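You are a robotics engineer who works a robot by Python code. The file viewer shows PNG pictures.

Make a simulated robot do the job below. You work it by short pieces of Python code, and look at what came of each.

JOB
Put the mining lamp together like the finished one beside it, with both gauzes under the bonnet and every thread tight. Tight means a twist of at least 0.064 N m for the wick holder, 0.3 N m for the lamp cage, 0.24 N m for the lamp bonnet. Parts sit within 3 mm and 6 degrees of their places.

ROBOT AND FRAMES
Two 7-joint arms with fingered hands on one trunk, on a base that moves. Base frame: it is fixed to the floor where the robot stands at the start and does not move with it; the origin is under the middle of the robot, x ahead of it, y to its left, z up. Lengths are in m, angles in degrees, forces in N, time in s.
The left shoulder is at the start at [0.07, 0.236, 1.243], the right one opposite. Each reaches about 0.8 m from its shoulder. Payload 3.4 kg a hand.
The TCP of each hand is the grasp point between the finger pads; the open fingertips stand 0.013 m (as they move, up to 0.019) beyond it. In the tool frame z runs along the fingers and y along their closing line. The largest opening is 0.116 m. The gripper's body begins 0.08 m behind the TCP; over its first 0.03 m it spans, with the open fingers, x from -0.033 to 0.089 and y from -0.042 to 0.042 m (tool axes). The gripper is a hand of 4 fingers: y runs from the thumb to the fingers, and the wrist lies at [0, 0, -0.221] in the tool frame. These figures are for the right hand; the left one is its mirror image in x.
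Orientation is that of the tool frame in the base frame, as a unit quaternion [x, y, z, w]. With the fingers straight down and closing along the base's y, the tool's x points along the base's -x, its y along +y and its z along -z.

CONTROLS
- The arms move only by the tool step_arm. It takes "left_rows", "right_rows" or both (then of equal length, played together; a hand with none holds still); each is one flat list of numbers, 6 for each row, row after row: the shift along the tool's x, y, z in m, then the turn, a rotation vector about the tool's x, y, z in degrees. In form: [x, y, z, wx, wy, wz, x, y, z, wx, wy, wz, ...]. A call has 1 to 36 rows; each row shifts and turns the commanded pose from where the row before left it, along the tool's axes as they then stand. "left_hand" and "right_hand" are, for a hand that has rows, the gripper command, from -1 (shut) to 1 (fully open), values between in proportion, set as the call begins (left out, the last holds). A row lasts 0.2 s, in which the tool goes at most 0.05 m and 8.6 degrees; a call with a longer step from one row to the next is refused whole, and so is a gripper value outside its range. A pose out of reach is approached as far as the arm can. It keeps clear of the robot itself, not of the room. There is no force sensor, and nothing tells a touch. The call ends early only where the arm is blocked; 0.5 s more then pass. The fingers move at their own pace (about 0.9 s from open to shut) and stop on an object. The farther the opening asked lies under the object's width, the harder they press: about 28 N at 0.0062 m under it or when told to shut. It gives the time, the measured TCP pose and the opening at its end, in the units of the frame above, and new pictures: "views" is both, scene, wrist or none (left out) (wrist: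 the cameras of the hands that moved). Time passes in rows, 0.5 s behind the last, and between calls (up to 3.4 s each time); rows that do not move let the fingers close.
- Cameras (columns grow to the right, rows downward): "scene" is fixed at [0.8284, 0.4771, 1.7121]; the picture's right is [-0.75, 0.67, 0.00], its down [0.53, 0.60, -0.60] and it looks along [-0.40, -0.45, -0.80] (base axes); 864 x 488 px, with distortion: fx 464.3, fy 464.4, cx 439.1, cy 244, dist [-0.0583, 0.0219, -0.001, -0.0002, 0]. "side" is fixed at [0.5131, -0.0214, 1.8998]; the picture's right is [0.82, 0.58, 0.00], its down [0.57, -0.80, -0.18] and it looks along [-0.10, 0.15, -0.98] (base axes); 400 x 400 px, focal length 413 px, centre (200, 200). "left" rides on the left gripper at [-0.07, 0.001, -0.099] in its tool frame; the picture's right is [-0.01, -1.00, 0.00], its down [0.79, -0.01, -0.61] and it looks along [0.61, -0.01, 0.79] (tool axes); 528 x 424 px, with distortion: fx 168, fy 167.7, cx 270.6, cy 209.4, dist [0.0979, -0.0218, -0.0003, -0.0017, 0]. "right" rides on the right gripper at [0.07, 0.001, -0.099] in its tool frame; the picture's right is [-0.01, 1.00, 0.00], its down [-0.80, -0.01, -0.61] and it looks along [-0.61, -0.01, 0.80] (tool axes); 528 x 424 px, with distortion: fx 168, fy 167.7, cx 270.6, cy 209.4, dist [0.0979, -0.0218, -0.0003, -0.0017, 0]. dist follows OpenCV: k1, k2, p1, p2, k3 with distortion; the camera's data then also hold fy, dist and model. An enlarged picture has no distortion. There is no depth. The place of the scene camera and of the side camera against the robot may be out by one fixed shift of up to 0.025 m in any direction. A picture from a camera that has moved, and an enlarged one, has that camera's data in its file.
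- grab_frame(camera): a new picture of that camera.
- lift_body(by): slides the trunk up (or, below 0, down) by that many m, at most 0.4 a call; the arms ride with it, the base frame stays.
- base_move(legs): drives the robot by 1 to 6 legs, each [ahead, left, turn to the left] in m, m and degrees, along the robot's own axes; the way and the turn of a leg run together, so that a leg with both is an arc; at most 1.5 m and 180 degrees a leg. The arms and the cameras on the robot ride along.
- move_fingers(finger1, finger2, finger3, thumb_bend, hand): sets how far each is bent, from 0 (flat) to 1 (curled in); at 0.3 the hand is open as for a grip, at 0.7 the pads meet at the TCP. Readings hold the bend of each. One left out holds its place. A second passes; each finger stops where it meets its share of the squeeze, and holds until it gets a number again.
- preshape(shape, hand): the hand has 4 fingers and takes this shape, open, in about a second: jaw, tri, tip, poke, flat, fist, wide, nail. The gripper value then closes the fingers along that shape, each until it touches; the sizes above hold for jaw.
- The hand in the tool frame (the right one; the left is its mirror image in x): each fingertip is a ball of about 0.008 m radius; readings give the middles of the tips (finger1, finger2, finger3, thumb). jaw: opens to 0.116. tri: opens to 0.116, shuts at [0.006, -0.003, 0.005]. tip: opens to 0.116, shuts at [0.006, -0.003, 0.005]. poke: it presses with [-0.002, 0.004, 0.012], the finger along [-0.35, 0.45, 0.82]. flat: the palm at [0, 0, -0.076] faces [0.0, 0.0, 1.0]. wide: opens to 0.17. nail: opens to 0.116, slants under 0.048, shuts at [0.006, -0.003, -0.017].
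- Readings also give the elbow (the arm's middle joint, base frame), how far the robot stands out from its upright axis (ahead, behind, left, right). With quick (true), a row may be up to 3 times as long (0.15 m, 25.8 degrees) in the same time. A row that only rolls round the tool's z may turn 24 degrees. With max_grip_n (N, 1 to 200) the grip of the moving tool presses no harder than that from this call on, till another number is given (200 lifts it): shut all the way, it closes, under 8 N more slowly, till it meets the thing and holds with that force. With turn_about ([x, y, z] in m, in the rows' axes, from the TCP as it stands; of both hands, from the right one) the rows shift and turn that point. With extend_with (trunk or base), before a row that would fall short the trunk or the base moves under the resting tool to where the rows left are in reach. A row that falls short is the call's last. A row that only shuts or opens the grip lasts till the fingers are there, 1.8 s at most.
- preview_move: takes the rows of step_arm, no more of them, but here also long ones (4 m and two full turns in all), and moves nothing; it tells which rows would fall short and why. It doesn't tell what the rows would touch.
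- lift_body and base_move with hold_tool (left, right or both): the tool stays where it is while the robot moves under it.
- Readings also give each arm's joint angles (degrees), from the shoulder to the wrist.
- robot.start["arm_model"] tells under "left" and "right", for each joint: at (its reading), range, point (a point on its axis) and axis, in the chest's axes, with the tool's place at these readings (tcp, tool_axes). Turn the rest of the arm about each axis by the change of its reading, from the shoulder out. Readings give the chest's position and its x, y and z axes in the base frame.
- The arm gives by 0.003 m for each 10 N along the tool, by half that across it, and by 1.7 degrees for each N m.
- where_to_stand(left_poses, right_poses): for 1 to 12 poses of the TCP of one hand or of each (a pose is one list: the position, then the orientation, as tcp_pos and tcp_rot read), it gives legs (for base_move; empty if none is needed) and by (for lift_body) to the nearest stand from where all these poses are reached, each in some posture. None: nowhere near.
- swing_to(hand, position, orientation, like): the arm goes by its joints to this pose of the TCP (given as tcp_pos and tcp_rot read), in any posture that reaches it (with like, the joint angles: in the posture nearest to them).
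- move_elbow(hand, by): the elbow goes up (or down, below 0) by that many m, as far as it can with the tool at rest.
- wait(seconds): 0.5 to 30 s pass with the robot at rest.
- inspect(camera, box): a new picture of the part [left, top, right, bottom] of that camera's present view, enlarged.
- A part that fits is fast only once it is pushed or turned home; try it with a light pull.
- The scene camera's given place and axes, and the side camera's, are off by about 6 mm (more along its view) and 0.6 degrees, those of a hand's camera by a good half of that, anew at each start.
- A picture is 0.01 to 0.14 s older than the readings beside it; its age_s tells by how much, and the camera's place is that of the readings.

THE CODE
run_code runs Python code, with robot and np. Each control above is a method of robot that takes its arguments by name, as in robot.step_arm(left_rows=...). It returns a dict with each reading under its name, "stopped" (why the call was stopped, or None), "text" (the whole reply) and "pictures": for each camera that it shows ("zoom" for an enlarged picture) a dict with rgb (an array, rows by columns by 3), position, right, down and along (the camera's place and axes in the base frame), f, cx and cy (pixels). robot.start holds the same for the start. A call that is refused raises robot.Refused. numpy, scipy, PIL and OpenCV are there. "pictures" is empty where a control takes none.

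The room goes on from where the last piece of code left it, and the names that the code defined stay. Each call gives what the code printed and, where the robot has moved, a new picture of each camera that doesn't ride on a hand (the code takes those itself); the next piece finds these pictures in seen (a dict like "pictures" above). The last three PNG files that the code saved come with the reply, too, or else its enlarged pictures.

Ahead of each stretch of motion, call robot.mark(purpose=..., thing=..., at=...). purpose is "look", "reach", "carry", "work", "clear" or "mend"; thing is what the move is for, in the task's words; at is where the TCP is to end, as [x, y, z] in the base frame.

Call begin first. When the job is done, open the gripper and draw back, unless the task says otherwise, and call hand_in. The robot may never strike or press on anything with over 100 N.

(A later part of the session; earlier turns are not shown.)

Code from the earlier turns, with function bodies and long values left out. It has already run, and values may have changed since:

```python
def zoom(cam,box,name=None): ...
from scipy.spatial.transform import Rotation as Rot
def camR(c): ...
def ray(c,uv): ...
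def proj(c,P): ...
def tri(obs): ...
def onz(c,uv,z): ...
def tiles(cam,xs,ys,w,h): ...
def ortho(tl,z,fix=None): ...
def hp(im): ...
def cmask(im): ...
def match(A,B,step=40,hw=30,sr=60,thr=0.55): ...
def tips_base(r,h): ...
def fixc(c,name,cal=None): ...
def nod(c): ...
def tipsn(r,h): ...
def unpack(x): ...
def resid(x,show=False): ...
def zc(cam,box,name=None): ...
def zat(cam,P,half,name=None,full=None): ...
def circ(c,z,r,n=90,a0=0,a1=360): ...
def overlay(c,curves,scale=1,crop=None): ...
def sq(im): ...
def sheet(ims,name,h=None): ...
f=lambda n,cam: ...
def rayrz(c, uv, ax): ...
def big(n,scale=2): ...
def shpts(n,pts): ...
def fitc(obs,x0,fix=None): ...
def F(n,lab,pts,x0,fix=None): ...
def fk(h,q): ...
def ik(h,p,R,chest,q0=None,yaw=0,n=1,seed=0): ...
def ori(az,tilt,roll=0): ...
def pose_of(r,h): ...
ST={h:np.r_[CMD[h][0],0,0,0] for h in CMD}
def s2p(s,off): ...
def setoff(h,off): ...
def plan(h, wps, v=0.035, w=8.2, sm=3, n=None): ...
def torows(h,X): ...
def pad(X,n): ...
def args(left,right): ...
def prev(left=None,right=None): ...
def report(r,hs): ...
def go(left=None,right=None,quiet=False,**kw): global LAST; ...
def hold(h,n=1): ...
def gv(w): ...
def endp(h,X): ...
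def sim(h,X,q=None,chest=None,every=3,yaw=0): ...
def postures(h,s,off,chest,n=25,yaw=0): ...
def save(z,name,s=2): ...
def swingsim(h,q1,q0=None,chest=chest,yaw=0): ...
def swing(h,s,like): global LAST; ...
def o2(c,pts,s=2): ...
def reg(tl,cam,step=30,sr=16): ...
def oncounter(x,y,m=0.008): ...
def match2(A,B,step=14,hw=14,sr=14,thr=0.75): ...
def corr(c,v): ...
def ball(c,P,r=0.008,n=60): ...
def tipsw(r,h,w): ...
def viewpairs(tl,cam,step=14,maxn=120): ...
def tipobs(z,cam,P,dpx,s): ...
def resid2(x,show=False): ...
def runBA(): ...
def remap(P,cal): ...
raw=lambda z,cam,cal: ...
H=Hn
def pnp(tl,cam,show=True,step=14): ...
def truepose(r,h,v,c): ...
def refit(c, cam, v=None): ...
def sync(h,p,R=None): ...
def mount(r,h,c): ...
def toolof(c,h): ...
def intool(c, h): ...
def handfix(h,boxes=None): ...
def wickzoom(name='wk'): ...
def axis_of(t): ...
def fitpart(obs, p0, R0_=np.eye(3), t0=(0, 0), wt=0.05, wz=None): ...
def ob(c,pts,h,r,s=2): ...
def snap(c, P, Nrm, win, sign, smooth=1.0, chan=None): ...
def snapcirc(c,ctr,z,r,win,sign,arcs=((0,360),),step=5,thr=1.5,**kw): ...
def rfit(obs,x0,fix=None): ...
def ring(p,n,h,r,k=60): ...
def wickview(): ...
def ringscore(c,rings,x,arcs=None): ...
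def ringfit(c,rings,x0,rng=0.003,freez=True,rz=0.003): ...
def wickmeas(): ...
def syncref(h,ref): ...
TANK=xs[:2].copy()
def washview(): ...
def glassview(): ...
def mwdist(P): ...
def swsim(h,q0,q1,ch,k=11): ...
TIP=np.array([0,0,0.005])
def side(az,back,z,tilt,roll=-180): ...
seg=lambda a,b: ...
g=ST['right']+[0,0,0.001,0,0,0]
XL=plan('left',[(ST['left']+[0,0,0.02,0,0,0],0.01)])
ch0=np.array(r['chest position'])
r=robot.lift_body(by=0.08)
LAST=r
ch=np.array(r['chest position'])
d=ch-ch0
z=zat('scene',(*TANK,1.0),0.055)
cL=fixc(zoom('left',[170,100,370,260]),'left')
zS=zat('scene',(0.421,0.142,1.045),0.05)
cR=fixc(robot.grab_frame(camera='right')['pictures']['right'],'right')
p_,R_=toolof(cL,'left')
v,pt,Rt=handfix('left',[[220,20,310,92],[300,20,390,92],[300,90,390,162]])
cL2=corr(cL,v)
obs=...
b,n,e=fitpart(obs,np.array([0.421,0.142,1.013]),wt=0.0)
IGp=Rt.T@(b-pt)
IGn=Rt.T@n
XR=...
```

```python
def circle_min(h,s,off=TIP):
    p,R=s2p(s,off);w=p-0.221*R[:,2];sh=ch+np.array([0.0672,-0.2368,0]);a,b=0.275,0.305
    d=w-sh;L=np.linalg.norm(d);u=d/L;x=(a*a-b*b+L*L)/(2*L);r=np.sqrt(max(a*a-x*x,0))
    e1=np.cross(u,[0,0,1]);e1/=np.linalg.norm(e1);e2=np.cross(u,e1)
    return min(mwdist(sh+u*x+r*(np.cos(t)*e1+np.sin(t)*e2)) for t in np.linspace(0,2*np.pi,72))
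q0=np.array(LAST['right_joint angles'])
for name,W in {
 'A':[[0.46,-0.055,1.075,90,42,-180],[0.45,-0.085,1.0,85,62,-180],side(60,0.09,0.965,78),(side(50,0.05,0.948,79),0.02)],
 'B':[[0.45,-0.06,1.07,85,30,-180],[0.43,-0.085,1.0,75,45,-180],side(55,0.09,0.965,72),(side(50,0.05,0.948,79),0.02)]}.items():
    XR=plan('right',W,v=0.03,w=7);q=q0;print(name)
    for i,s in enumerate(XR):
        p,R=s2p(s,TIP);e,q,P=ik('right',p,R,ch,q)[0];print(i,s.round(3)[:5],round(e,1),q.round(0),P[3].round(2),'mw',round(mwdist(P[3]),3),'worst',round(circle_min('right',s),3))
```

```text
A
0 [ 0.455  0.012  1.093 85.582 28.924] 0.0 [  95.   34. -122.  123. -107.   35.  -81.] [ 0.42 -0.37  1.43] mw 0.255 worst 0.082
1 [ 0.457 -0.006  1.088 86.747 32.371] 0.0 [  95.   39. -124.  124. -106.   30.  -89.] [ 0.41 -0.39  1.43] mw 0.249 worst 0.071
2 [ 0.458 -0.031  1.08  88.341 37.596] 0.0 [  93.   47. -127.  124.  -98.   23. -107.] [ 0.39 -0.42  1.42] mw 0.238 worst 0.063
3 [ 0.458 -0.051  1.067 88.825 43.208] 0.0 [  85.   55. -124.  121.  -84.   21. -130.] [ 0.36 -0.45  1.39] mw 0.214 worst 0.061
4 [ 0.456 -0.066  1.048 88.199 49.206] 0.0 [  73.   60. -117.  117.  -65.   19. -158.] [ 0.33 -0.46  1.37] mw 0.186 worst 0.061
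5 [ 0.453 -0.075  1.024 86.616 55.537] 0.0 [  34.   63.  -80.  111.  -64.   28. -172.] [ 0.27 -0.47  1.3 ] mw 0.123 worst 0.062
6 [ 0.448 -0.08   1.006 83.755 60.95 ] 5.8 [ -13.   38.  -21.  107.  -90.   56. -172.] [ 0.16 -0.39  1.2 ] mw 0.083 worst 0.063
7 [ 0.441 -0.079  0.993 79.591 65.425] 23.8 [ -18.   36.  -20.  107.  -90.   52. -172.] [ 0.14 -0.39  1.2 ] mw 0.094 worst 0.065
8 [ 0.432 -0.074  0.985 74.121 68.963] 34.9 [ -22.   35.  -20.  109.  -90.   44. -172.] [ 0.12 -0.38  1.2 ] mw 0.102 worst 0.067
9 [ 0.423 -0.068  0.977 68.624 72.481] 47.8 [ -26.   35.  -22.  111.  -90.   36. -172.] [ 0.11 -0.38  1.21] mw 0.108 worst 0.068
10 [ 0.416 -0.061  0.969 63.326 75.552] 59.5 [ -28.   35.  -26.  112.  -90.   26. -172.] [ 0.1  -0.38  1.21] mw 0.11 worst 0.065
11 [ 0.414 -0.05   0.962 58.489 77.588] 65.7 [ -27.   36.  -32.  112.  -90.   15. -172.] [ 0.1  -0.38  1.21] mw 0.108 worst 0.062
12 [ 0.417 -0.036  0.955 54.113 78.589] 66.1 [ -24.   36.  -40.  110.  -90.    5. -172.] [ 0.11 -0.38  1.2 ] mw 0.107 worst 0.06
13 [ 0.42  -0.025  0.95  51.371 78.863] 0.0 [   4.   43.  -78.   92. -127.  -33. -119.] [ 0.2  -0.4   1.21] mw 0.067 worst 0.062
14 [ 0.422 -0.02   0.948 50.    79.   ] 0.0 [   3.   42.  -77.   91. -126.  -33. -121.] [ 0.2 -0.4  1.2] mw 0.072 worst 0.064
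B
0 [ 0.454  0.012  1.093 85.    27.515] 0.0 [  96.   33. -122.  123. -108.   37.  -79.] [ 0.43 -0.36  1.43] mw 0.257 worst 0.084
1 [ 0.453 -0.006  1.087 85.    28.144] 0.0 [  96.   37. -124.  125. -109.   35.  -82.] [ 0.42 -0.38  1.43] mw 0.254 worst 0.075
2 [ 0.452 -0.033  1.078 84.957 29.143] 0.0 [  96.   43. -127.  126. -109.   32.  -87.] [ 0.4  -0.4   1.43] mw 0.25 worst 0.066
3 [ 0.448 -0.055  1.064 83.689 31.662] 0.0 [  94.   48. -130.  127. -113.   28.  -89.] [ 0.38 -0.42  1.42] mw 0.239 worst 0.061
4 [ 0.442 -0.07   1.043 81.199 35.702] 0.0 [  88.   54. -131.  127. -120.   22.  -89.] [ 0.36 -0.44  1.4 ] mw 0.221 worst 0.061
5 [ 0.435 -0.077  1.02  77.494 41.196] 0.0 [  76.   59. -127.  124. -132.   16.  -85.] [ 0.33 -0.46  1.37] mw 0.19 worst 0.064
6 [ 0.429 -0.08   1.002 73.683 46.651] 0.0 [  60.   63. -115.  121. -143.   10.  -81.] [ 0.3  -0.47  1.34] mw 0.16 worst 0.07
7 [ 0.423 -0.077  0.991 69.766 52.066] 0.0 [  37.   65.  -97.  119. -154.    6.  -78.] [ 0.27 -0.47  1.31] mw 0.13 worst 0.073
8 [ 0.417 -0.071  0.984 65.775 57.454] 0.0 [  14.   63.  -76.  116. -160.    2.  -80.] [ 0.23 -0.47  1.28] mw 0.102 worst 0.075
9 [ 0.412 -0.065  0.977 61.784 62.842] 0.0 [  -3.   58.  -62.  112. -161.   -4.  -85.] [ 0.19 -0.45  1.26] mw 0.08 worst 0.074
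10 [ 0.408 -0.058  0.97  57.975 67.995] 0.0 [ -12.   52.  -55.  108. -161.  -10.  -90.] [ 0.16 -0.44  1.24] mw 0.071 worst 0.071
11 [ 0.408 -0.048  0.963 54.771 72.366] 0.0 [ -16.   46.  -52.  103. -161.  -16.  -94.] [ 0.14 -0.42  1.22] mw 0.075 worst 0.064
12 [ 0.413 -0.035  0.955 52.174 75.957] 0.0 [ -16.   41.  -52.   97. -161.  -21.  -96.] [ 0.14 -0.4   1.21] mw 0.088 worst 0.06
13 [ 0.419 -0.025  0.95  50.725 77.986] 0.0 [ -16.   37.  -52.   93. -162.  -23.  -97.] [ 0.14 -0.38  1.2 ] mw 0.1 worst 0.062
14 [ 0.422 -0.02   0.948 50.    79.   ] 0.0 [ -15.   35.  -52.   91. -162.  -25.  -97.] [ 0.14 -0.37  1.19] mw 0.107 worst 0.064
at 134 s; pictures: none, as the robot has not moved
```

```python
cs=fixc(robot.grab_frame(camera='side')['pictures']['side'],'side')
for uv in [(185,196),(170,222),(127,154)]:
    P=onz(cs,np.array(uv,float),0.2);P=np.ravel(P);print(uv,P.round(3),'u',round(0.955*P[0]+0.296*P[1],3))
ch_now=ch.copy();ch=ch_now+[-0.022,0.072,0]
p,R=s2p(ST['right'],TIP);e,q0,P=ik('right',p,R,ch,LAST['right_joint angles'])[0];print(q0.round(0))
for name,W in {
 'A':[[0.45,-0.055,1.08,80,42,-180],[0.43,-0.085,1.01,70,62,-180],side(55,0.09,0.965,77),(side(50,0.05,0.948,79),0.02)],
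 'B':[[0.45,-0.06,1.07,85,35,-180],[0.43,-0.085,1.0,78,52,-180],side(58,0.09,0.965,74),(side(52,0.05,0.948,79),0.02)],
 'C':[[0.46,-0.055,1.08,88,42,-180],[0.445,-0.085,1.01,84,62,-180],side(65,0.09,0.965,78),(side(55,0.05,0.948,79),0.02)]}.items():
    XR=plan('right',W,v=0.03,w=7);q=q0;print(name)
    for i,s in enumerate(XR):
        p,R=s2p(s,TIP);e,q,P=ik('right',p,R,ch,q)[0];print(i,s.round(3)[:5],round(e,1),q.round(0),P[3].round(2),'mw',round(mwdist(P[3]),3),'worst',round(circle_min('right',s),3))
for nm,s in [('tank hi',[*TANK,1.222,-25,0,180]),('tank cage',[*TANK,1.049,-25,0,180]),('bonnet',[*BON,1.0,-25,0,180]),('outer',[*OUTER,0.955,-25,0,180])]:
    print(nm);postures('left',s,TIP,ch,n=8)
ch=ch_now
```

```text
(185, 196) [0.256 0.201 0.2  ] u 0.304
(170, 222) [0.27  0.075 0.2  ] u 0.28
(127, 154) [-0.055  0.205  0.2  ] u 0.008
[  98.   46. -124.  124.  -98.   36.  -98.]
A
0 [ 0.454  0.012  1.094 84.416 28.929] 0.0 [  98.   49. -125.  125.  -98.   35. -100.] [ 0.36 -0.35  1.43] mw 0.264 worst 0.123
1 [ 0.453 -0.006  1.09  83.248 32.387] 0.0 [  96.   55. -127.  126.  -96.   31. -107.] [ 0.34 -0.37  1.43] mw 0.254 worst 0.118
2 [ 0.451 -0.031  1.084 81.44  37.603] 0.0 [  94.   64. -128.  126.  -90.   26. -120.] [ 0.3  -0.4   1.42] mw 0.24 worst 0.115
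3 [ 0.448 -0.051  1.073 79.255 43.012] 0.0 [  88.   71. -127.  124.  -80.   22. -137.] [ 0.27 -0.41  1.4 ] mw 0.226 worst 0.119
4 [ 0.443 -0.065  1.057 76.694 48.613] 0.0 [  75.   75. -119.  121.  -62.   18. -160.] [ 0.25 -0.42  1.39] mw 0.209 worst 0.124
5 [ 0.438 -0.074  1.037 73.811 54.378] 0.0 [   9.   74.  -54.  117.  -62.   24. -172.] [ 0.19 -0.42  1.33] mw 0.159 worst 0.129
6 [ 0.431 -0.078  1.018 70.549 59.871] 1.6 [ -29.   35.   -1.  112.  -90.   56. -172.] [ 0.08 -0.32  1.21] mw 0.178 worst 0.131
7 [ 0.424 -0.077  1.001 66.729 64.961] 24.4 [ -32.   32.   -1.  112.  -90.   52. -172.] [ 0.06 -0.31  1.21] mw 0.192 worst 0.131
8 [ 0.416 -0.07   0.987 62.351 69.649] 44.5 [ -34.   30.   -3.  113.  -90.   46. -172.] [ 0.05 -0.3   1.21] mw 0.204 worst 0.128
9 [ 0.41  -0.06   0.974 58.111 73.727] 62.2 [ -36.   29.   -7.  113.  -90.   39. -172.] [ 0.04 -0.29  1.21] mw 0.211 worst 0.123
10 [ 0.409 -0.048  0.964 54.692 76.565] 73.5 [ -36.   29.  -11.  113.  -90.   31. -172.] [ 0.04 -0.29  1.21] mw 0.21 worst 0.117
11 [ 0.414 -0.035  0.955 52.094 78.162] 77.9 [ -34.   30.  -17.  111.  -90.   23. -172.] [ 0.05 -0.29  1.21] mw 0.207 worst 0.115
12 [ 0.419 -0.025  0.95  50.698 78.721] 78.0 [ -32.   31.  -21.  110.  -90.   19. -172.] [ 0.06 -0.29  1.21] mw 0.205 worst 0.116
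13 [ 0.422 -0.02   0.948 50.    79.   ] 78.1 [ -31.   31.  -23.  109.  -90.   17. -172.] [ 0.06 -0.29  1.2 ] mw 0.204 worst 0.117
B
0 [ 0.454  0.011  1.093 85.    28.106] 0.0 [  98.   48. -125.  125.  -97.   35. -101.] [ 0.36 -0.35  1.44] mw 0.265 worst 0.124
1 [ 0.453 -0.007  1.087 85.    29.919] 0.0 [  97.   53. -127.  125.  -96.   33. -108.] [ 0.34 -0.37  1.43] mw 0.257 worst 0.119
2 [ 0.451 -0.035  1.077 84.884 32.802] 0.0 [  95.   60. -128.  125.  -91.   31. -120.] [ 0.32 -0.39  1.42] mw 0.245 worst 0.115
3 [ 0.447 -0.056  1.061 83.883 36.925] 0.0 [  90.   66. -128.  123.  -83.   27. -134.] [ 0.29 -0.4   1.41] mw 0.231 worst 0.117
4 [ 0.441 -0.071  1.04  81.999 42.287] 0.0 [  81.   71. -124.  119.  -71.   22. -153.] [ 0.27 -0.41  1.39] mw 0.214 worst 0.12
5 [ 0.434 -0.078  1.016 79.014 48.517] 0.0 [  49.   74.  -97.  114.  -59.   22. -172.] [ 0.24 -0.42  1.35] mw 0.179 worst 0.124
6 [ 0.428 -0.079  0.999 75.351 54.317] 0.0 [ -17.   57.  -23.  110.  -78.   40. -172.] [ 0.14 -0.39  1.26] mw 0.126 worst 0.126
7 [ 0.422 -0.075  0.988 71.011 59.688] 14.6 [ -28.   38.   -7.  110.  -90.   51. -172.] [ 0.08 -0.33  1.22] mw 0.168 worst 0.127
8 [ 0.416 -0.069  0.98  66.326 64.841] 31.8 [ -31.   34.   -7.  111.  -90.   46. -172.] [ 0.07 -0.31  1.21] mw 0.184 worst 0.127
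9 [ 0.412 -0.062  0.971 61.789 69.779] 49.9 [ -34.   32.   -8.  112.  -90.   41. -172.] [ 0.06 -0.3   1.21] mw 0.197 worst 0.124
10 [ 0.411 -0.051  0.963 57.913 73.749] 64.0 [ -34.   30.  -11.  112.  -90.   35. -172.] [ 0.05 -0.3   1.21] mw 0.204 worst 0.119
11 [ 0.416 -0.037  0.956 54.699 76.751] 73.5 [ -33.   30.  -15.  111.  -90.   28. -172.] [ 0.05 -0.29  1.21] mw 0.206 worst 0.115
12 [ 0.421 -0.026  0.951 52.9   78.25 ] 77.3 [ -31.   30.  -19.  110.  -90.   23. -172.] [ 0.06 -0.29  1.2 ] mw 0.205 worst 0.116
13 [ 0.423 -0.021  0.948 52.    79.   ] 79.3 [ -30.   30.  -21.  109.  -90.   20. -172.] [ 0.06 -0.29  1.2 ] mw 0.205 worst 0.117
C
0 [ 0.455  0.012  1.094 85.36  28.976] 0.0 [  97.   49. -125.  124.  -96.   35. -103.] [ 0.36 -0.35  1.43] mw 0.264 worst 0.124
1 [ 0.457 -0.006  1.09  86.08  32.529] 0.0 [  96.   55. -125.  124.  -91.   32. -114.] [ 0.34 -0.37  1.43] mw 0.252 worst 0.118
2 [ 0.458 -0.032  1.083 86.984 37.945] 0.0 [  90.   63. -123.  122.  -79.   30. -135.] [ 0.31 -0.4   1.41] mw 0.234 worst 0.115
3 [ 0.457 -0.053  1.071 87.094 43.75 ] 0.0 [  82.   68. -118.  118.  -65.   29. -157.] [ 0.28 -0.41  1.39] mw 0.216 worst 0.116
4 [ 0.454 -0.067  1.052 86.411 49.944] 0.0 [  50.   72.  -89.  112.  -58.   34. -172.] [ 0.25 -0.41  1.35] mw 0.177 worst 0.118
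5 [ 0.449 -0.076  1.03  84.931 56.333] 1.7 [ -13.   38.   -8.  106.  -90.   70. -172.] [ 0.14 -0.33  1.21] mw 0.152 worst 0.119
6 [ 0.443 -0.08   1.011 82.194 61.979] 26.3 [ -17.   34.   -5.  105.  -90.   69. -172.] [ 0.12 -0.31  1.2 ] mw 0.167 worst 0.12
7 [ 0.436 -0.078  0.996 78.202 66.883] 44.8 [ -20.   31.   -3.  106.  -90.   67. -172.] [ 0.11 -0.3   1.19] mw 0.184 worst 0.12
8 [ 0.428 -0.072  0.984 73.135 71.15 ] 59.3 [ -25.   28.   -2.  107.  -90.   62. -172.] [ 0.09 -0.29  1.19] mw 0.2 worst 0.12
9 [ 0.422 -0.065  0.973 68.184 74.911] 73.2 [ -28.   26.   -3.  108.  -90.   56. -172.] [ 0.07 -0.28  1.19] mw 0.212 worst 0.119
10 [ 0.42  -0.054  0.963 63.531 77.388] 81.7 [ -30.   26.   -6.  109.  -90.   48. -172.] [ 0.06 -0.28  1.2 ] mw 0.216 worst 0.116
11 [ 0.421 -0.039  0.955 59.176 78.582] 83.7 [ -30.   27.  -12.  109.  -90.   37. -172.] [ 0.06 -0.28  1.2 ] mw 0.213 worst 0.115
12 [ 0.424 -0.028  0.95  56.392 78.861] 82.1 [ -30.   29.  -16.  109.  -90.   30. -172.] [ 0.06 -0.29  1.2 ] mw 0.209 worst 0.116
13 [ 0.425 -0.022  0.948 55.    79.   ] 81.2 [ -29.   29.  -19.  108.  -90.   26. -172.] [ 0.07 -0.29  1.2 ] mw 0.207 worst 0.117
tank hi
   [  71.    4.  -69.  101. -107.  112.  154.] [0.424 0.303 1.344] margin 3
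   [ 142.  -10. -131.  101.  -30.   50.  131.] [0.34  0.241 1.622] margin 13
tank cage
   [  53.    7.  -80.   93. -126.   95.  146.] [0.384 0.315 1.264] margin 20
   [ 115.  -19. -141.   93.  -52.   36.  145.] [0.399 0.203 1.512] margin 4
bonnet
   [  52.    3.  -66.   58. -133.   86.  114.] [0.385 0.295 1.266] margin 26
   [  94.  -10. -147.   58.  -47.   47.  114.] [0.428 0.245 1.419] margin 0
outer
   [  14.   56.  -44.  106. -130.   78.  104.] [0.223 0.523 1.264] margin 34
   [  34.   62.  -69.  106. -123.   69.  111.] [0.254 0.539 1.306] margin 38
   [  96.   50. -147.  106. -104.   39.  126.] [0.352 0.507 1.422] margin 0
at 134 s; pictures: none, as the robot has not moved
```

```python
chN=ch+[-0.022,0.072,0]
def jac(h,q):
    p,R,_=fk(h,q);J=np.zeros((6,7))
    for k in range(7):
        d=np.zeros(7);d[k]=0.01;p2,R2,_=fk(h,q+d);J[:3,k]=(p2-p)/0.01;J[3:,k]=Rot.from_matrix(R2@R.T).as_rotvec()*0.3/0.01
    return p,R,J
def rr(h,X,q,chest,off,sub=2):
    q=np.array(q,float);Q=[];prevs=None
    for s in X:
        pt_,Rt_=s2p(s,off)
        for it in range(5):
            p,R,J=jac(h,q);e=np.r_[pt_-chest-p,Rot.from_matrix(Rt_@R.T).as_rotvec()*0.3]
            q=q+J.T@np.linalg.solve(J@J.T+1e-9*np.eye(6),e)*(0.6 if it<2 else 1)
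        Q.append(q.copy())
    return np.array(Q)
for a1,t1,a2,t2,azf in [(72,38,58,55,45),(70,36,55,52,45),(75,38,62,55,48),(68,38,52,58,42),(65,35,48,52,42),(72,42,55,62,45)]:
    W=[[0.44,-0.05,1.08,a1,t1,-180],side(a2,0.10,1.01,t2),side(azf+2,0.085,0.965,74),(side(azf,0.05,0.948,79),0.02)]
    X=plan('right',W,v=0.028,w=6);Q=rr('right',X,q0,chN,TIP)
    print((a1,t1,a2,t2,azf),len(X),'max step',np.abs(np.diff(Q,axis=0)).max(0).round(0),'min',Q.min(0).round(0),'max',Q.max(0).round(0),'end',Q[-1].round(0))
```

```text
(72, 38, 58, 55, 45) 15 max step [43. 10. 39.  6. 29.  7. 22.] min [ -36.   27. -132.   91. -205.  -30.  -98.] max [ 98.  79. -23. 132. -99.  35. -40.] end [ -30.   27.  -24.   91. -205.  -30.  -62.]
(70, 36, 55, 52, 45) 15 max step [30.  8. 25.  7. 39. 10. 34.] min [ -14.   48. -131.   91. -313.    7.  -97.] max [  98.   78.  -54.  133. -100.   36.   69.] end [  -4.   48.  -67.   91. -313.   36.   69.]
(75, 38, 62, 55, 48) 14 max step [37.  9. 32.  6. 15.  8. 10.] min [  -8.   48. -134.   90. -142.  -34. -105.] max [ 98.  78. -61. 130. -99.  35. -88.] end [  -5.   48.  -64.   90. -142.  -34. -103.]
(68, 38, 52, 58, 42) 15 max step [32.  7. 26.  7. 39.  8. 32.] min [ -13.   47. -130.   92. -306.   10.  -97.] max [  98.   79.  -57.  134. -100.   37.   62.] end [  -4.   47.  -69.   92. -306.   37.   62.]
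(65, 35, 48, 52, 42) 16 max step [17.  6.  9.  7. 27.  6. 22.] min [  18.   48. -129.   92. -285.   22.  -96.] max [  98.   77.  -98.  136. -100.   50.   54.] end [  18.   49.  -99.   92. -285.   50.   54.]
(72, 42, 55, 62, 45) 15 max step [48.  9. 44.  7. 25.  7. 19.] min [ -32.   34. -133.   91. -183.  -28. -102.] max [ 98.  79. -31. 131. -99.  35. -60.] end [ -26.   34.  -34.   91. -183.  -28.  -77.]
at 134 s; pictures: none, as the robot has not moved
```

```python
HP=np.array([[sx*0.019,sy*y,z] for sx in(-1,1) for sy in(-1,1) for y,z in[(0.064,0.005),(0.075,-0.03),(0.04,-0.08)]]+[[0.08,0,-0.1],[0,0,-0.08],[-0.055,0,-0.14]])
def clear(h,q0,q1,c,top=1.04):
    m=9;mz=9
    for t in np.linspace(0,1,31):
        p,R,P=fk(h,q0+(q1-q0)*t);pts=p+c+HP@R.T
        d=np.hypot(np.maximum(np.linalg.norm(pts[:,:2]-TANK,axis=1)-0.044,0),np.maximum(pts[:,2]-top,0));m=min(m,d.min())
        on=(pts[:,0]*0.955+pts[:,1]*0.296)>0.36
        if on.any(): mz=min(mz,pts[on,2].min()-H)
    return round(m,3),round(mz,3)
for st in ([0.45,-0.11,1.08,80,35,-180],[0.45,-0.15,1.06,75,35,-180]):
  X=plan('right',[st]);qs=rr('right',X,q0,chN,TIP)[-1];print('start',st,qs.round(0))
  for en in (side(48,0.10,0.975,78),side(48,0.14,0.985,78)):
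    p,R=s2p(en,TIP)
    o=[q for e,q,P in ik('right',p,R,chN,n=25) if e<1 and q[0]<130 and q[4]<0 and q[5]<0]
    for q in sorted(o,key=lambda a:a[0]): print('   ',en[:3].round(3),q.round(0),clear('right',qs,q,chN))
```

```text
start [0.45, -0.11, 1.08, 80, 35, -180] [  97.   78. -131.  125.  -80.   34. -139.]
    [ 0.387 -0.056  0.975] [ -27.   52.  -41.  100. -161.  -31.  -91.] (np.float64(0.0), np.float64(0.047))
    [ 0.387 -0.056  0.975] [  -6.   60.  -69.  100. -133.  -38. -110.] (np.float64(0.007), np.float64(0.047))
    [ 0.387 -0.056  0.975] [   9.   61.  -87.  100. -122.  -44. -116.] (np.float64(0.018), np.float64(0.046))
    [ 0.387 -0.056  0.975] [  10.   61.  -89.  100. -121.  -44. -116.] (np.float64(0.019), np.float64(0.046))
    [ 0.387 -0.056  0.975] [  32.   59. -116.  100. -108.  -53. -122.] (np.float64(0.026), np.float64(0.046))
    [ 0.36  -0.086  0.985] [ -22.   63.  -54.  103. -143.  -40. -103.] (np.float64(0.014), np.float64(0.058))
    [ 0.36  -0.086  0.985] [   6.   67.  -89.  103. -124.  -48. -114.] (np.float64(0.037), np.float64(0.056))
    [ 0.36  -0.086  0.985] [   7.   67.  -89.  103. -124.  -48. -114.] (np.float64(0.037), np.float64(0.056))
    [ 0.36  -0.086  0.985] [  33.   64. -121.  103. -112.  -57. -120.] (np.float64(0.045), np.float64(0.054))
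start [0.45, -0.15, 1.06, 75, 35, -180] [  96.   84. -133.  122.  -78.   33. -145.]
    [ 0.387 -0.056  0.975] [ -27.   52.  -41.  100. -161.  -31.  -91.] (np.float64(0.0), np.float64(0.047))
    [ 0.387 -0.056  0.975] [  -6.   60.  -69.  100. -133.  -38. -110.] (np.float64(0.026), np.float64(0.04))
    [ 0.387 -0.056  0.975] [   9.   61.  -87.  100. -122.  -44. -116.] (np.float64(0.036), np.float64(0.038))
    [ 0.387 -0.056  0.975] [  10.   61.  -89.  100. -121.  -44. -116.] (np.float64(0.037), np.float64(0.038))
    [ 0.387 -0.056  0.975] [  32.   59. -116.  100. -108.  -53. -122.] (np.float64(0.043), np.float64(0.045))
    [ 0.36  -0.086  0.985] [ -22.   63.  -54.  103. -143.  -40. -103.] (np.float64(0.037), np.float64(0.049))
    [ 0.36  -0.086  0.985] [   6.   67.  -89.  103. -124.  -48. -114.] (np.float64(0.062), np.float64(0.053))
    [ 0.36  -0.086  0.985] [   7.   67.  -89.  103. -124.  -48. -114.] (np.float64(0.062), np.float64(0.053))
    [ 0.36  -0.086  0.985] [  33.   64. -121.  103. -112.  -57. -120.] (np.float64(0.068), np.float64(0.051))
at 134 s; pictures: none, as the robot has not moved
```

```python
setoff('left',IGp);print(ST['left'])
XR=plan('right',[[0.45,-0.13,1.075,78,35,-180]],v=0.03)
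XL=plan('left',[([0.424,0.125,1.058,-25,0,180],0.02),[0.450,0.032,1.062,-25,0,180],([TANK[0],TANK[1],1.056,-25,0,180],0.012),([TANK[0],TANK[1],1.048,-25,0,180],0.006)],v=0.025)
for i in range(max(len(XL),len(XR))):
    a=XL[min(i,len(XL)-1)];b=XR[min(i,len(XR)-1)];print(i,a[:3].round(3),b[:4].round(3),np.linalg.norm(a[:2]-b[:2]).round(3))
sim('left',XL);sim('right',XR)
pv=prev(XL,XR)
```

```text
[  0.4182   0.1424   1.0145 -25.       0.     180.    ]
0 [0.419 0.14  1.021] [ 0.455  0.012  1.095 84.611] 0.132
1 [0.421 0.135 1.033] [ 0.454 -0.004  1.092 83.833] 0.143
2 [0.424 0.125 1.047] [ 0.453 -0.029  1.089 82.667] 0.157
3 [0.428 0.109 1.056] [ 0.452 -0.055  1.085 81.5  ] 0.165
4 [0.435 0.087 1.06 ] [ 0.452 -0.08   1.082 80.333] 0.168
5 [0.441 0.064 1.061] [ 0.451 -0.105  1.078 79.167] 0.169
6 [0.447 0.043 1.06 ] [ 0.45  -0.122  1.076 78.389] 0.165
7 [0.451 0.028 1.058] [ 0.45  -0.13   1.075 78.   ] 0.158
8 [0.453 0.021 1.054] [ 0.45  -0.13   1.075 78.   ] 0.151
9 [0.454 0.019 1.05 ] [ 0.45  -0.13   1.075 78.   ] 0.149
10 [0.454 0.019 1.048] [ 0.45  -0.13   1.075 78.   ] 0.149
0 0.0 [ 53.  51. -83. 131.  58. -88. -36.] elb [0.339 0.433 1.311] wr [0.42  0.14  1.288]
3 0.0 [ 57.  44. -80. 130.  64. -95. -32.] elb [0.367 0.407 1.311] wr [0.43  0.109 1.324]
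6 0.0 [ 59.  29. -80. 119.  64. -98. -29.] elb [0.403 0.344 1.3  ] wr [0.448 0.044 1.328]
9 0.0 [ 59.  23. -82. 114.  62. -97. -29.] elb [0.411 0.32  1.294] wr [0.455 0.019 1.317]
10 0.0 [ 59.  23. -82. 113.  62. -97. -29.] elb [0.41  0.32  1.294] wr [0.455 0.019 1.315]
0 0.0 [  96.   33. -121.  123. -108.   37.  -79.] elb [ 0.426 -0.363  1.434] wr [ 0.445 -0.092  1.295]
3 0.0 [  97.   50. -129.  130. -111.   31.  -87.] elb [ 0.378 -0.429  1.43 ] wr [ 0.435 -0.17   1.279]
6 0.0 [ 100.   67. -137.  131. -103.   26. -107.] elb [ 0.311 -0.479  1.426] wr [ 0.424 -0.247  1.263]
7 0.0 [ 100.   69. -138.  131. -101.   26. -111.] elb [ 0.302 -0.483  1.425] wr [ 0.423 -0.257  1.26 ]
11 rows: every row is in reach
left fingertips at the last pose, as now bent (base frame): [[0.432, 0.011, 1.089], [0.467, -0.004, 1.089], [0.478, 0.021, 1.089], [0.445, 0.039, 1.089]]
right fingertips at the last pose, as now bent (base frame): [[0.498, -0.126, 1.085], [0.491, -0.156, 1.064], [0.401, -0.137, 1.064], [0.408, -0.107, 1.085]]
at 134 s; pictures: scene, side
```

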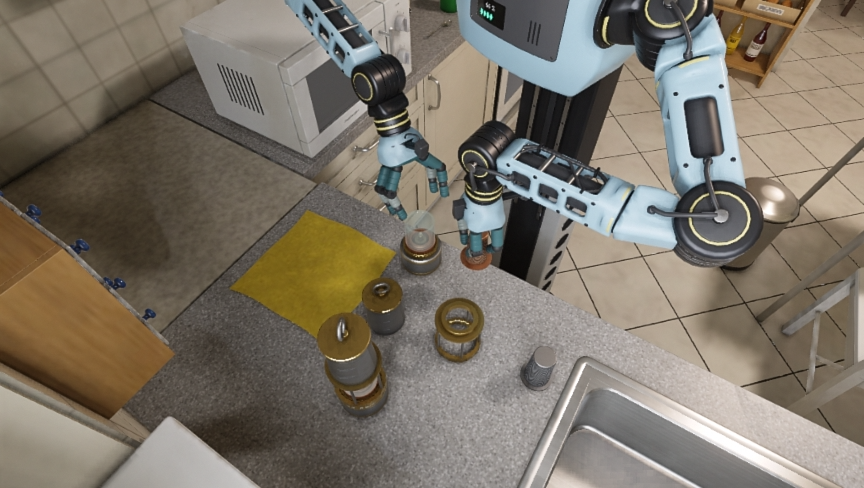

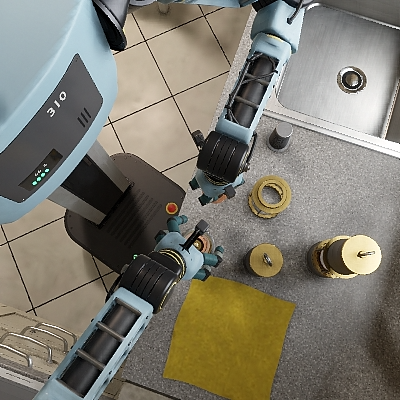

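```python
robot.mark(purpose='carry',thing='inner gauze',at=endp('left',XL))
r=go(left=XL,right=XR)
def gview(Pp,Pn,zt,rt=0.030,name='abc'):
    c=fixc(zoom('left',[190,100,350,228]),'left');p_,R_=toolof(c,'left');b=p_+R_@Pp;n=R_@Pn
    print('part by camera place',b,np.degrees(n[:2]))
    save(overlay(c,[circ(TANK,zt,rt),circ(TANK,0.972,0.0356),ring(b,n,0.003,0.030)],2),name[0],1)
    z=zat('scene',(*TANK,1.04),0.05);save(overlay(z,[circ(TANK,zt,rt),ring(b,n,0,0.030)],1.5),name[1],1)
    cr=zat('right',(*TANK,1.03),0.06);save(overlay(cr,[circ(TANK,zt,rt),ring(b,n,0,0.030)],2),name[2],1)
    return c,z,cr,b,n
c,z,cr,b,n=gview(IGp,IGn,1.038)
```

```text
left tcp [0.4561 0.0185 1.0943] err mm [ 0.8 -0.6  0.5] rot err [ 0.02  0.11 -0.18] w 0.0161
   q [58.8, 23.7, -81.1, 113.7, 62.3, -97.1, -29.2] elbow [0.4087, 0.3208, 1.2928] tips [[-0.0192, 0.0164, 0.0034], [0.0187, 0.0148, 0.0041], [0.0193, -0.0116, 0.0043], [-0.0188, -0.0131, 0.0044]]
right tcp [ 0.4503 -0.135   1.079 ] err mm [ 0.9 -2.2 -0.1] rot err [-0.14 -0.03 -0.02] w 0.0768
   q [88.7, 72.6, -124.8, 131.7, -102.2, 30.7, -112.6] elbow [0.2837, -0.4911, 1.4045] tips [[0.0188, 0.0464, 0.0051], [-0.0184, 0.0459, 0.0043], [-0.0184, -0.0458, 0.0051], [0.0185, -0.0462, 0.0047]]
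t 137.0 stopped None chest [0.1146, -0.0013, 1.4231]
part by camera place [0.4572 0.0199 1.0485] [-0.0813 -1.0663]
at 137 s; pictures: scene, side, a.png, b.png, c.png
```

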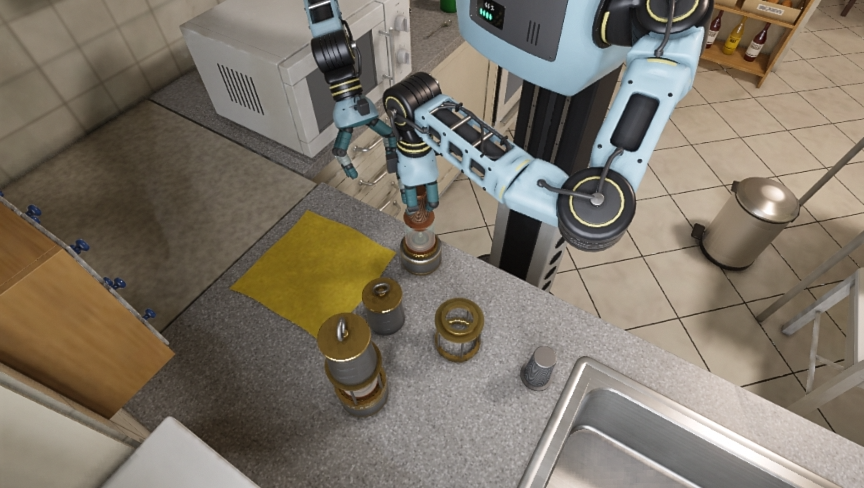

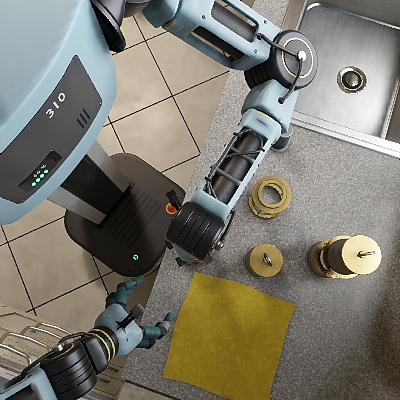

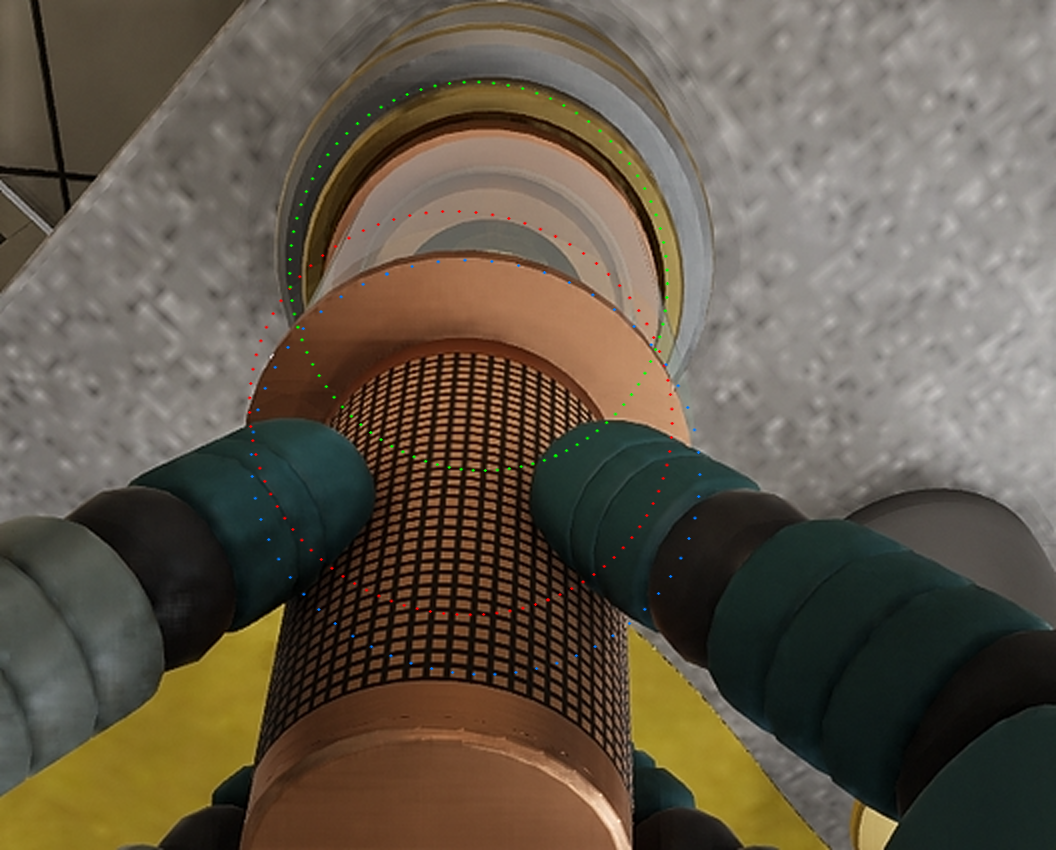

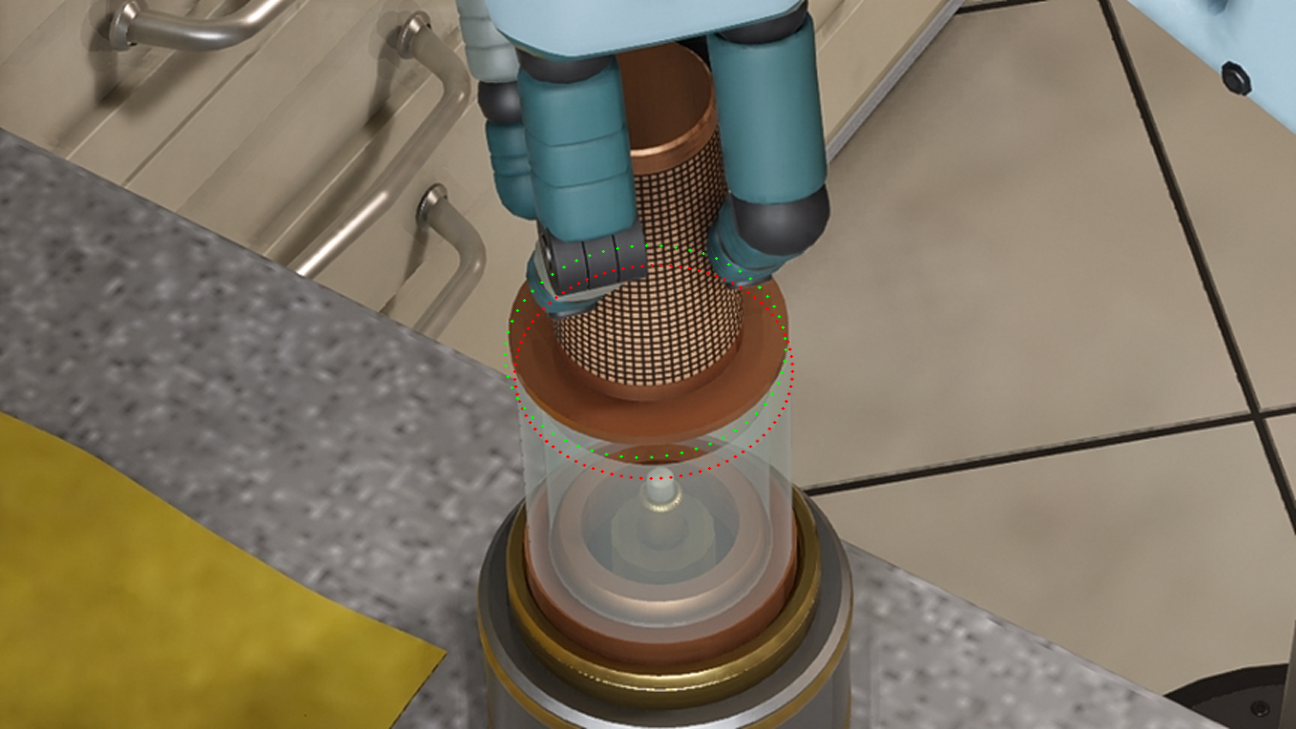

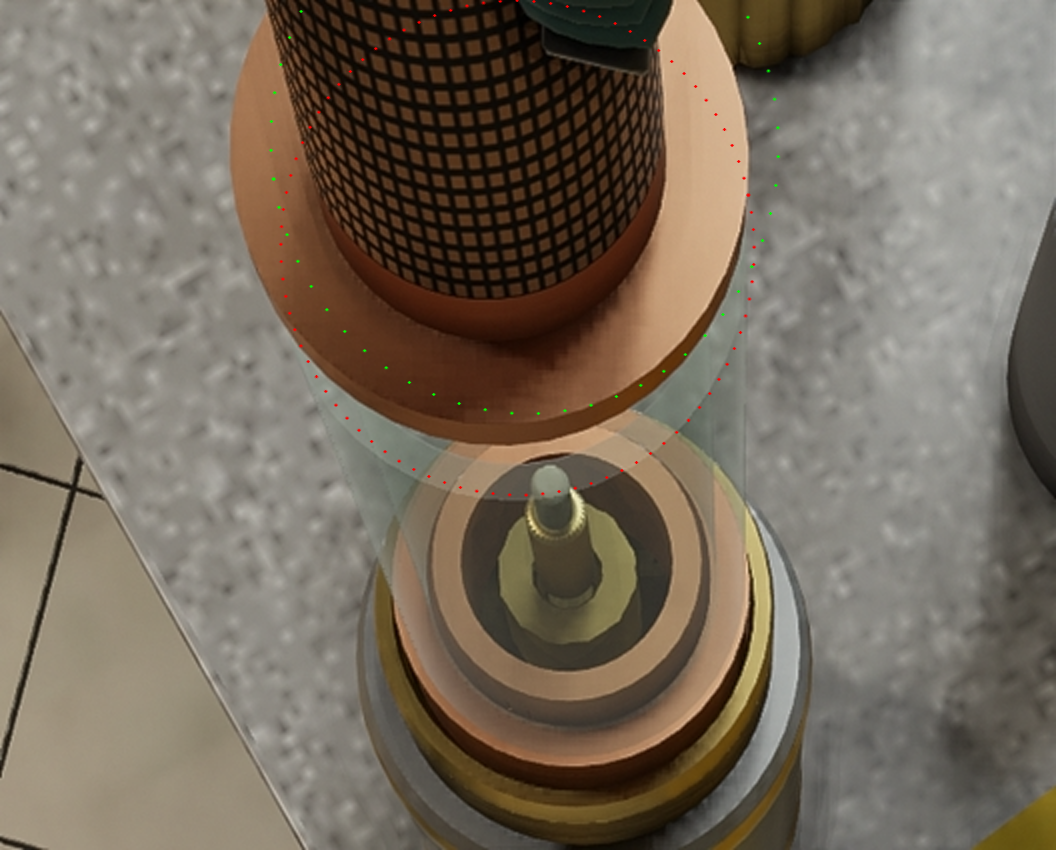

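```python
vL,pt,Rt=handfix('left',[[220,20,310,92],[300,20,390,92],[310,90,400,162]])
vR,_,_=handfix('right',[[150,60,240,132],[290,60,380,132],[290,10,380,82]])
c2=corr(c,vL);cr2=corr(cr,vR)
obs=ob(c2,[(470,251),(360,274),(275,352),(250,410),(580,282),(660,358),(688,430)],0.003,0.030)
obs+=ob(z,[(509,335),(789,335)],0.002,0.030,1.5)+ob(z,[(650,445),(570,422),(730,422)],0,0.030,1.5)
obs+=ob(cr2,[(231,150),(748,160)],0.003,0.030)+ob(cr2,[(500,445),(380,412),(640,408)],0,0.030)
obs+=ob(z,[(718,110)],0.0752,0.0163,1.5)+ob(c2,[(460,733),(300,775),(600,800)],0.0752,0.0163)
b,n,e=fitpart(obs,np.array([*TANK,1.048]),wt=0.0);print('flange',b,np.degrees(n[:2]),e)
obsg=ob(cr2,[(500,498),(400,472),(640,466),(715,390)],0,0.030)+ob(z,[(655,477),(570,452),(750,445)],0,0.030,1.5)+ob(c2,[(480,219),(420,248),(570,270)][:1],0,0.030)
g,ng,e=fitpart(obsg,np.array([*TANK,1.038]),wt=1.0);print('glass top',g,np.degrees(ng[:2]),e)
save(overlay(c2,[circ(g[:2],g[2],0.030),circ(TANK,0.972,0.0356),ring(b,n,0.003,0.030)],2),'a',1)
save(overlay(cr2,[circ(g[:2],g[2],0.030),circ(TANK,0.9854,0.0178),ring(b,n,0,0.030)],2),'c',1)
save(overlay(z,[circ(g[:2],g[2],0.030),ring(b,n,0,0.030)],1.5),'b',1)
```

```text
pnp 281 dp mm [-2.15 -2.35 -0.28] dr deg [0.05 0.04 0.02] med res 0.05
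left true ref [0.4549 0.0177 1.0481] cmd [  0.454    0.0185   1.048  -25.       0.     180.    ] rot [ 0.19  0.18 -0.35]
pnp 130 dp mm [ 1.11  0.71 -0.22] dr deg [ 0.03 -0.1   0.01] med res 0.06
right true ref [ 0.4501 -0.1328  1.0751] cmd [   0.45    -0.13     1.075   78.      35.    -180.   ] rot [-0.11 -0.26 -0.06]
flange [0.4538 0.0172 1.0486] [1.3362 0.3663] 1.1669576392337446
glass top [0.454  0.0183 1.0383] [0.0099 0.0098] 0.807827941926881
at 137 s; pictures: a.png, c.png, b.png
```

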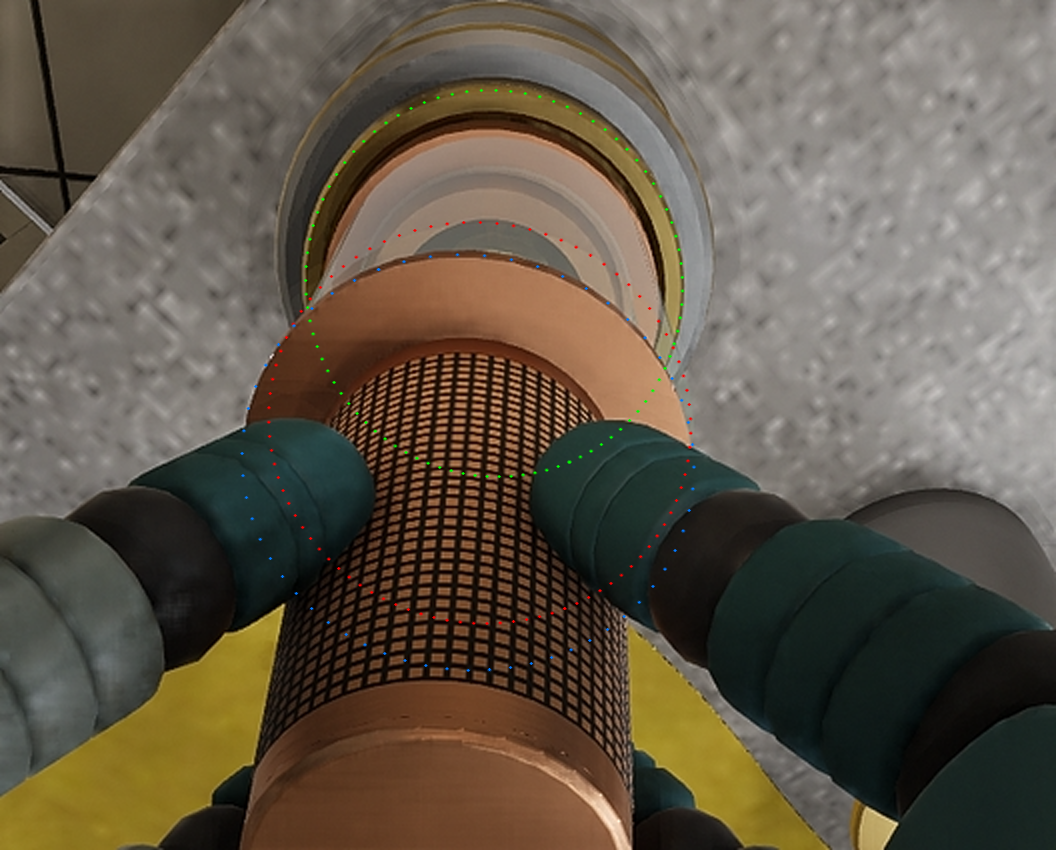

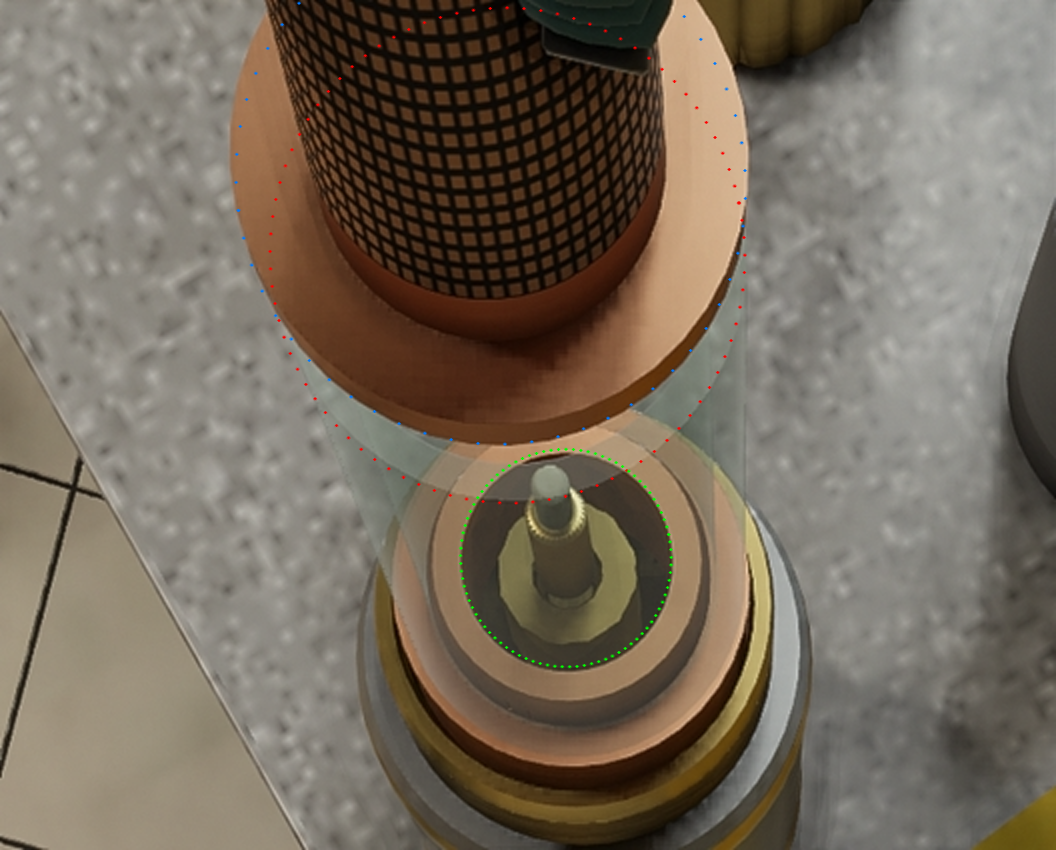

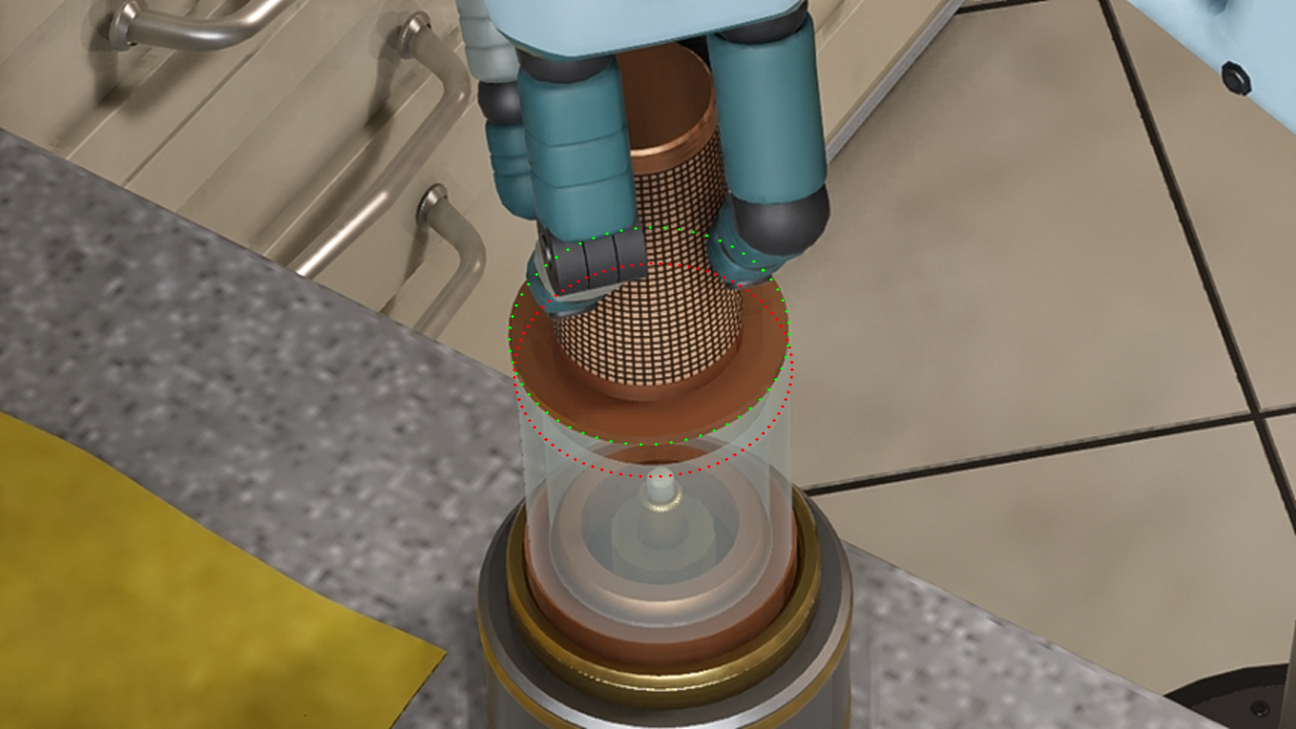

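```python
s=ST['left']+[0.0,0.0007,0,0,0,0]
a=s.copy();a[2]=1.044;g_=s.copy();g_[2]=1.0375
XL=plan('left',[(a,0.003),(g_,0.003)])
robot.mark(purpose='carry',thing='inner gauze',at=endp('left',XL))
r=go(left=XL)
vL,pt,Rt=handfix('left',[[220,20,310,92],[300,20,390,92],[310,90,400,162]])
vR,_,_=handfix('right',[[150,60,240,132],[290,60,380,132],[290,10,380,82]])
c2=corr(fixc(zoom('left',[190,100,350,228]),'left'),vL)
cr2=corr(fixc(zoom('right',[200,30,330,134]),'right'),vR)
z=zat('scene',(*TANK,1.04),0.05)
G=[circ(TANK,1.0383,0.030),circ(TANK,1.0413,0.030)]
save(overlay(c2,G+[circ(TANK,0.972,0.0356)],2),'a',1);save(overlay(z,G,1.5),'b',1);save(overlay(cr2,G,2),'c',1)
```

```text
left tcp [0.4556 0.0193 1.0848] err mm [ 0.3 -0.5  1.5] rot err [ 0.02  0.11 -0.18] w 0.016
   q [58.0, 23.9, -82.0, 113.0, 61.1, -95.9, -29.6] elbow [0.408, 0.3242, 1.2893] tips [[-0.0192, 0.0164, 0.0034], [0.0187, 0.0148, 0.0041], [0.0193, -0.0116, 0.0043], [-0.0188, -0.0131, 0.0044]]
t 138.4 stopped None chest [0.1146, -0.0012, 1.4231]
pnp 260 dp mm [-1.73 -0.   -0.63] dr deg [ 0.12 -0.02  0.  ] med res 0.05
left true ref [0.4548 0.0188 1.0378] cmd [  0.454    0.0192   1.0375 -25.       0.     180.    ] rot [ 0.21  0.2  -0.36]
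pnp 126 dp mm [ 1.52  0.78 -0.32] dr deg [ 0.04 -0.06  0.03] med res 0.07
right true ref [ 0.4502 -0.1323  1.0745] cmd [   0.45    -0.13     1.075   78.      35.    -180.   ] rot [-0.09 -0.22 -0.06]
at 138 s; pictures: scene, side, a.png, b.png, c.png
```

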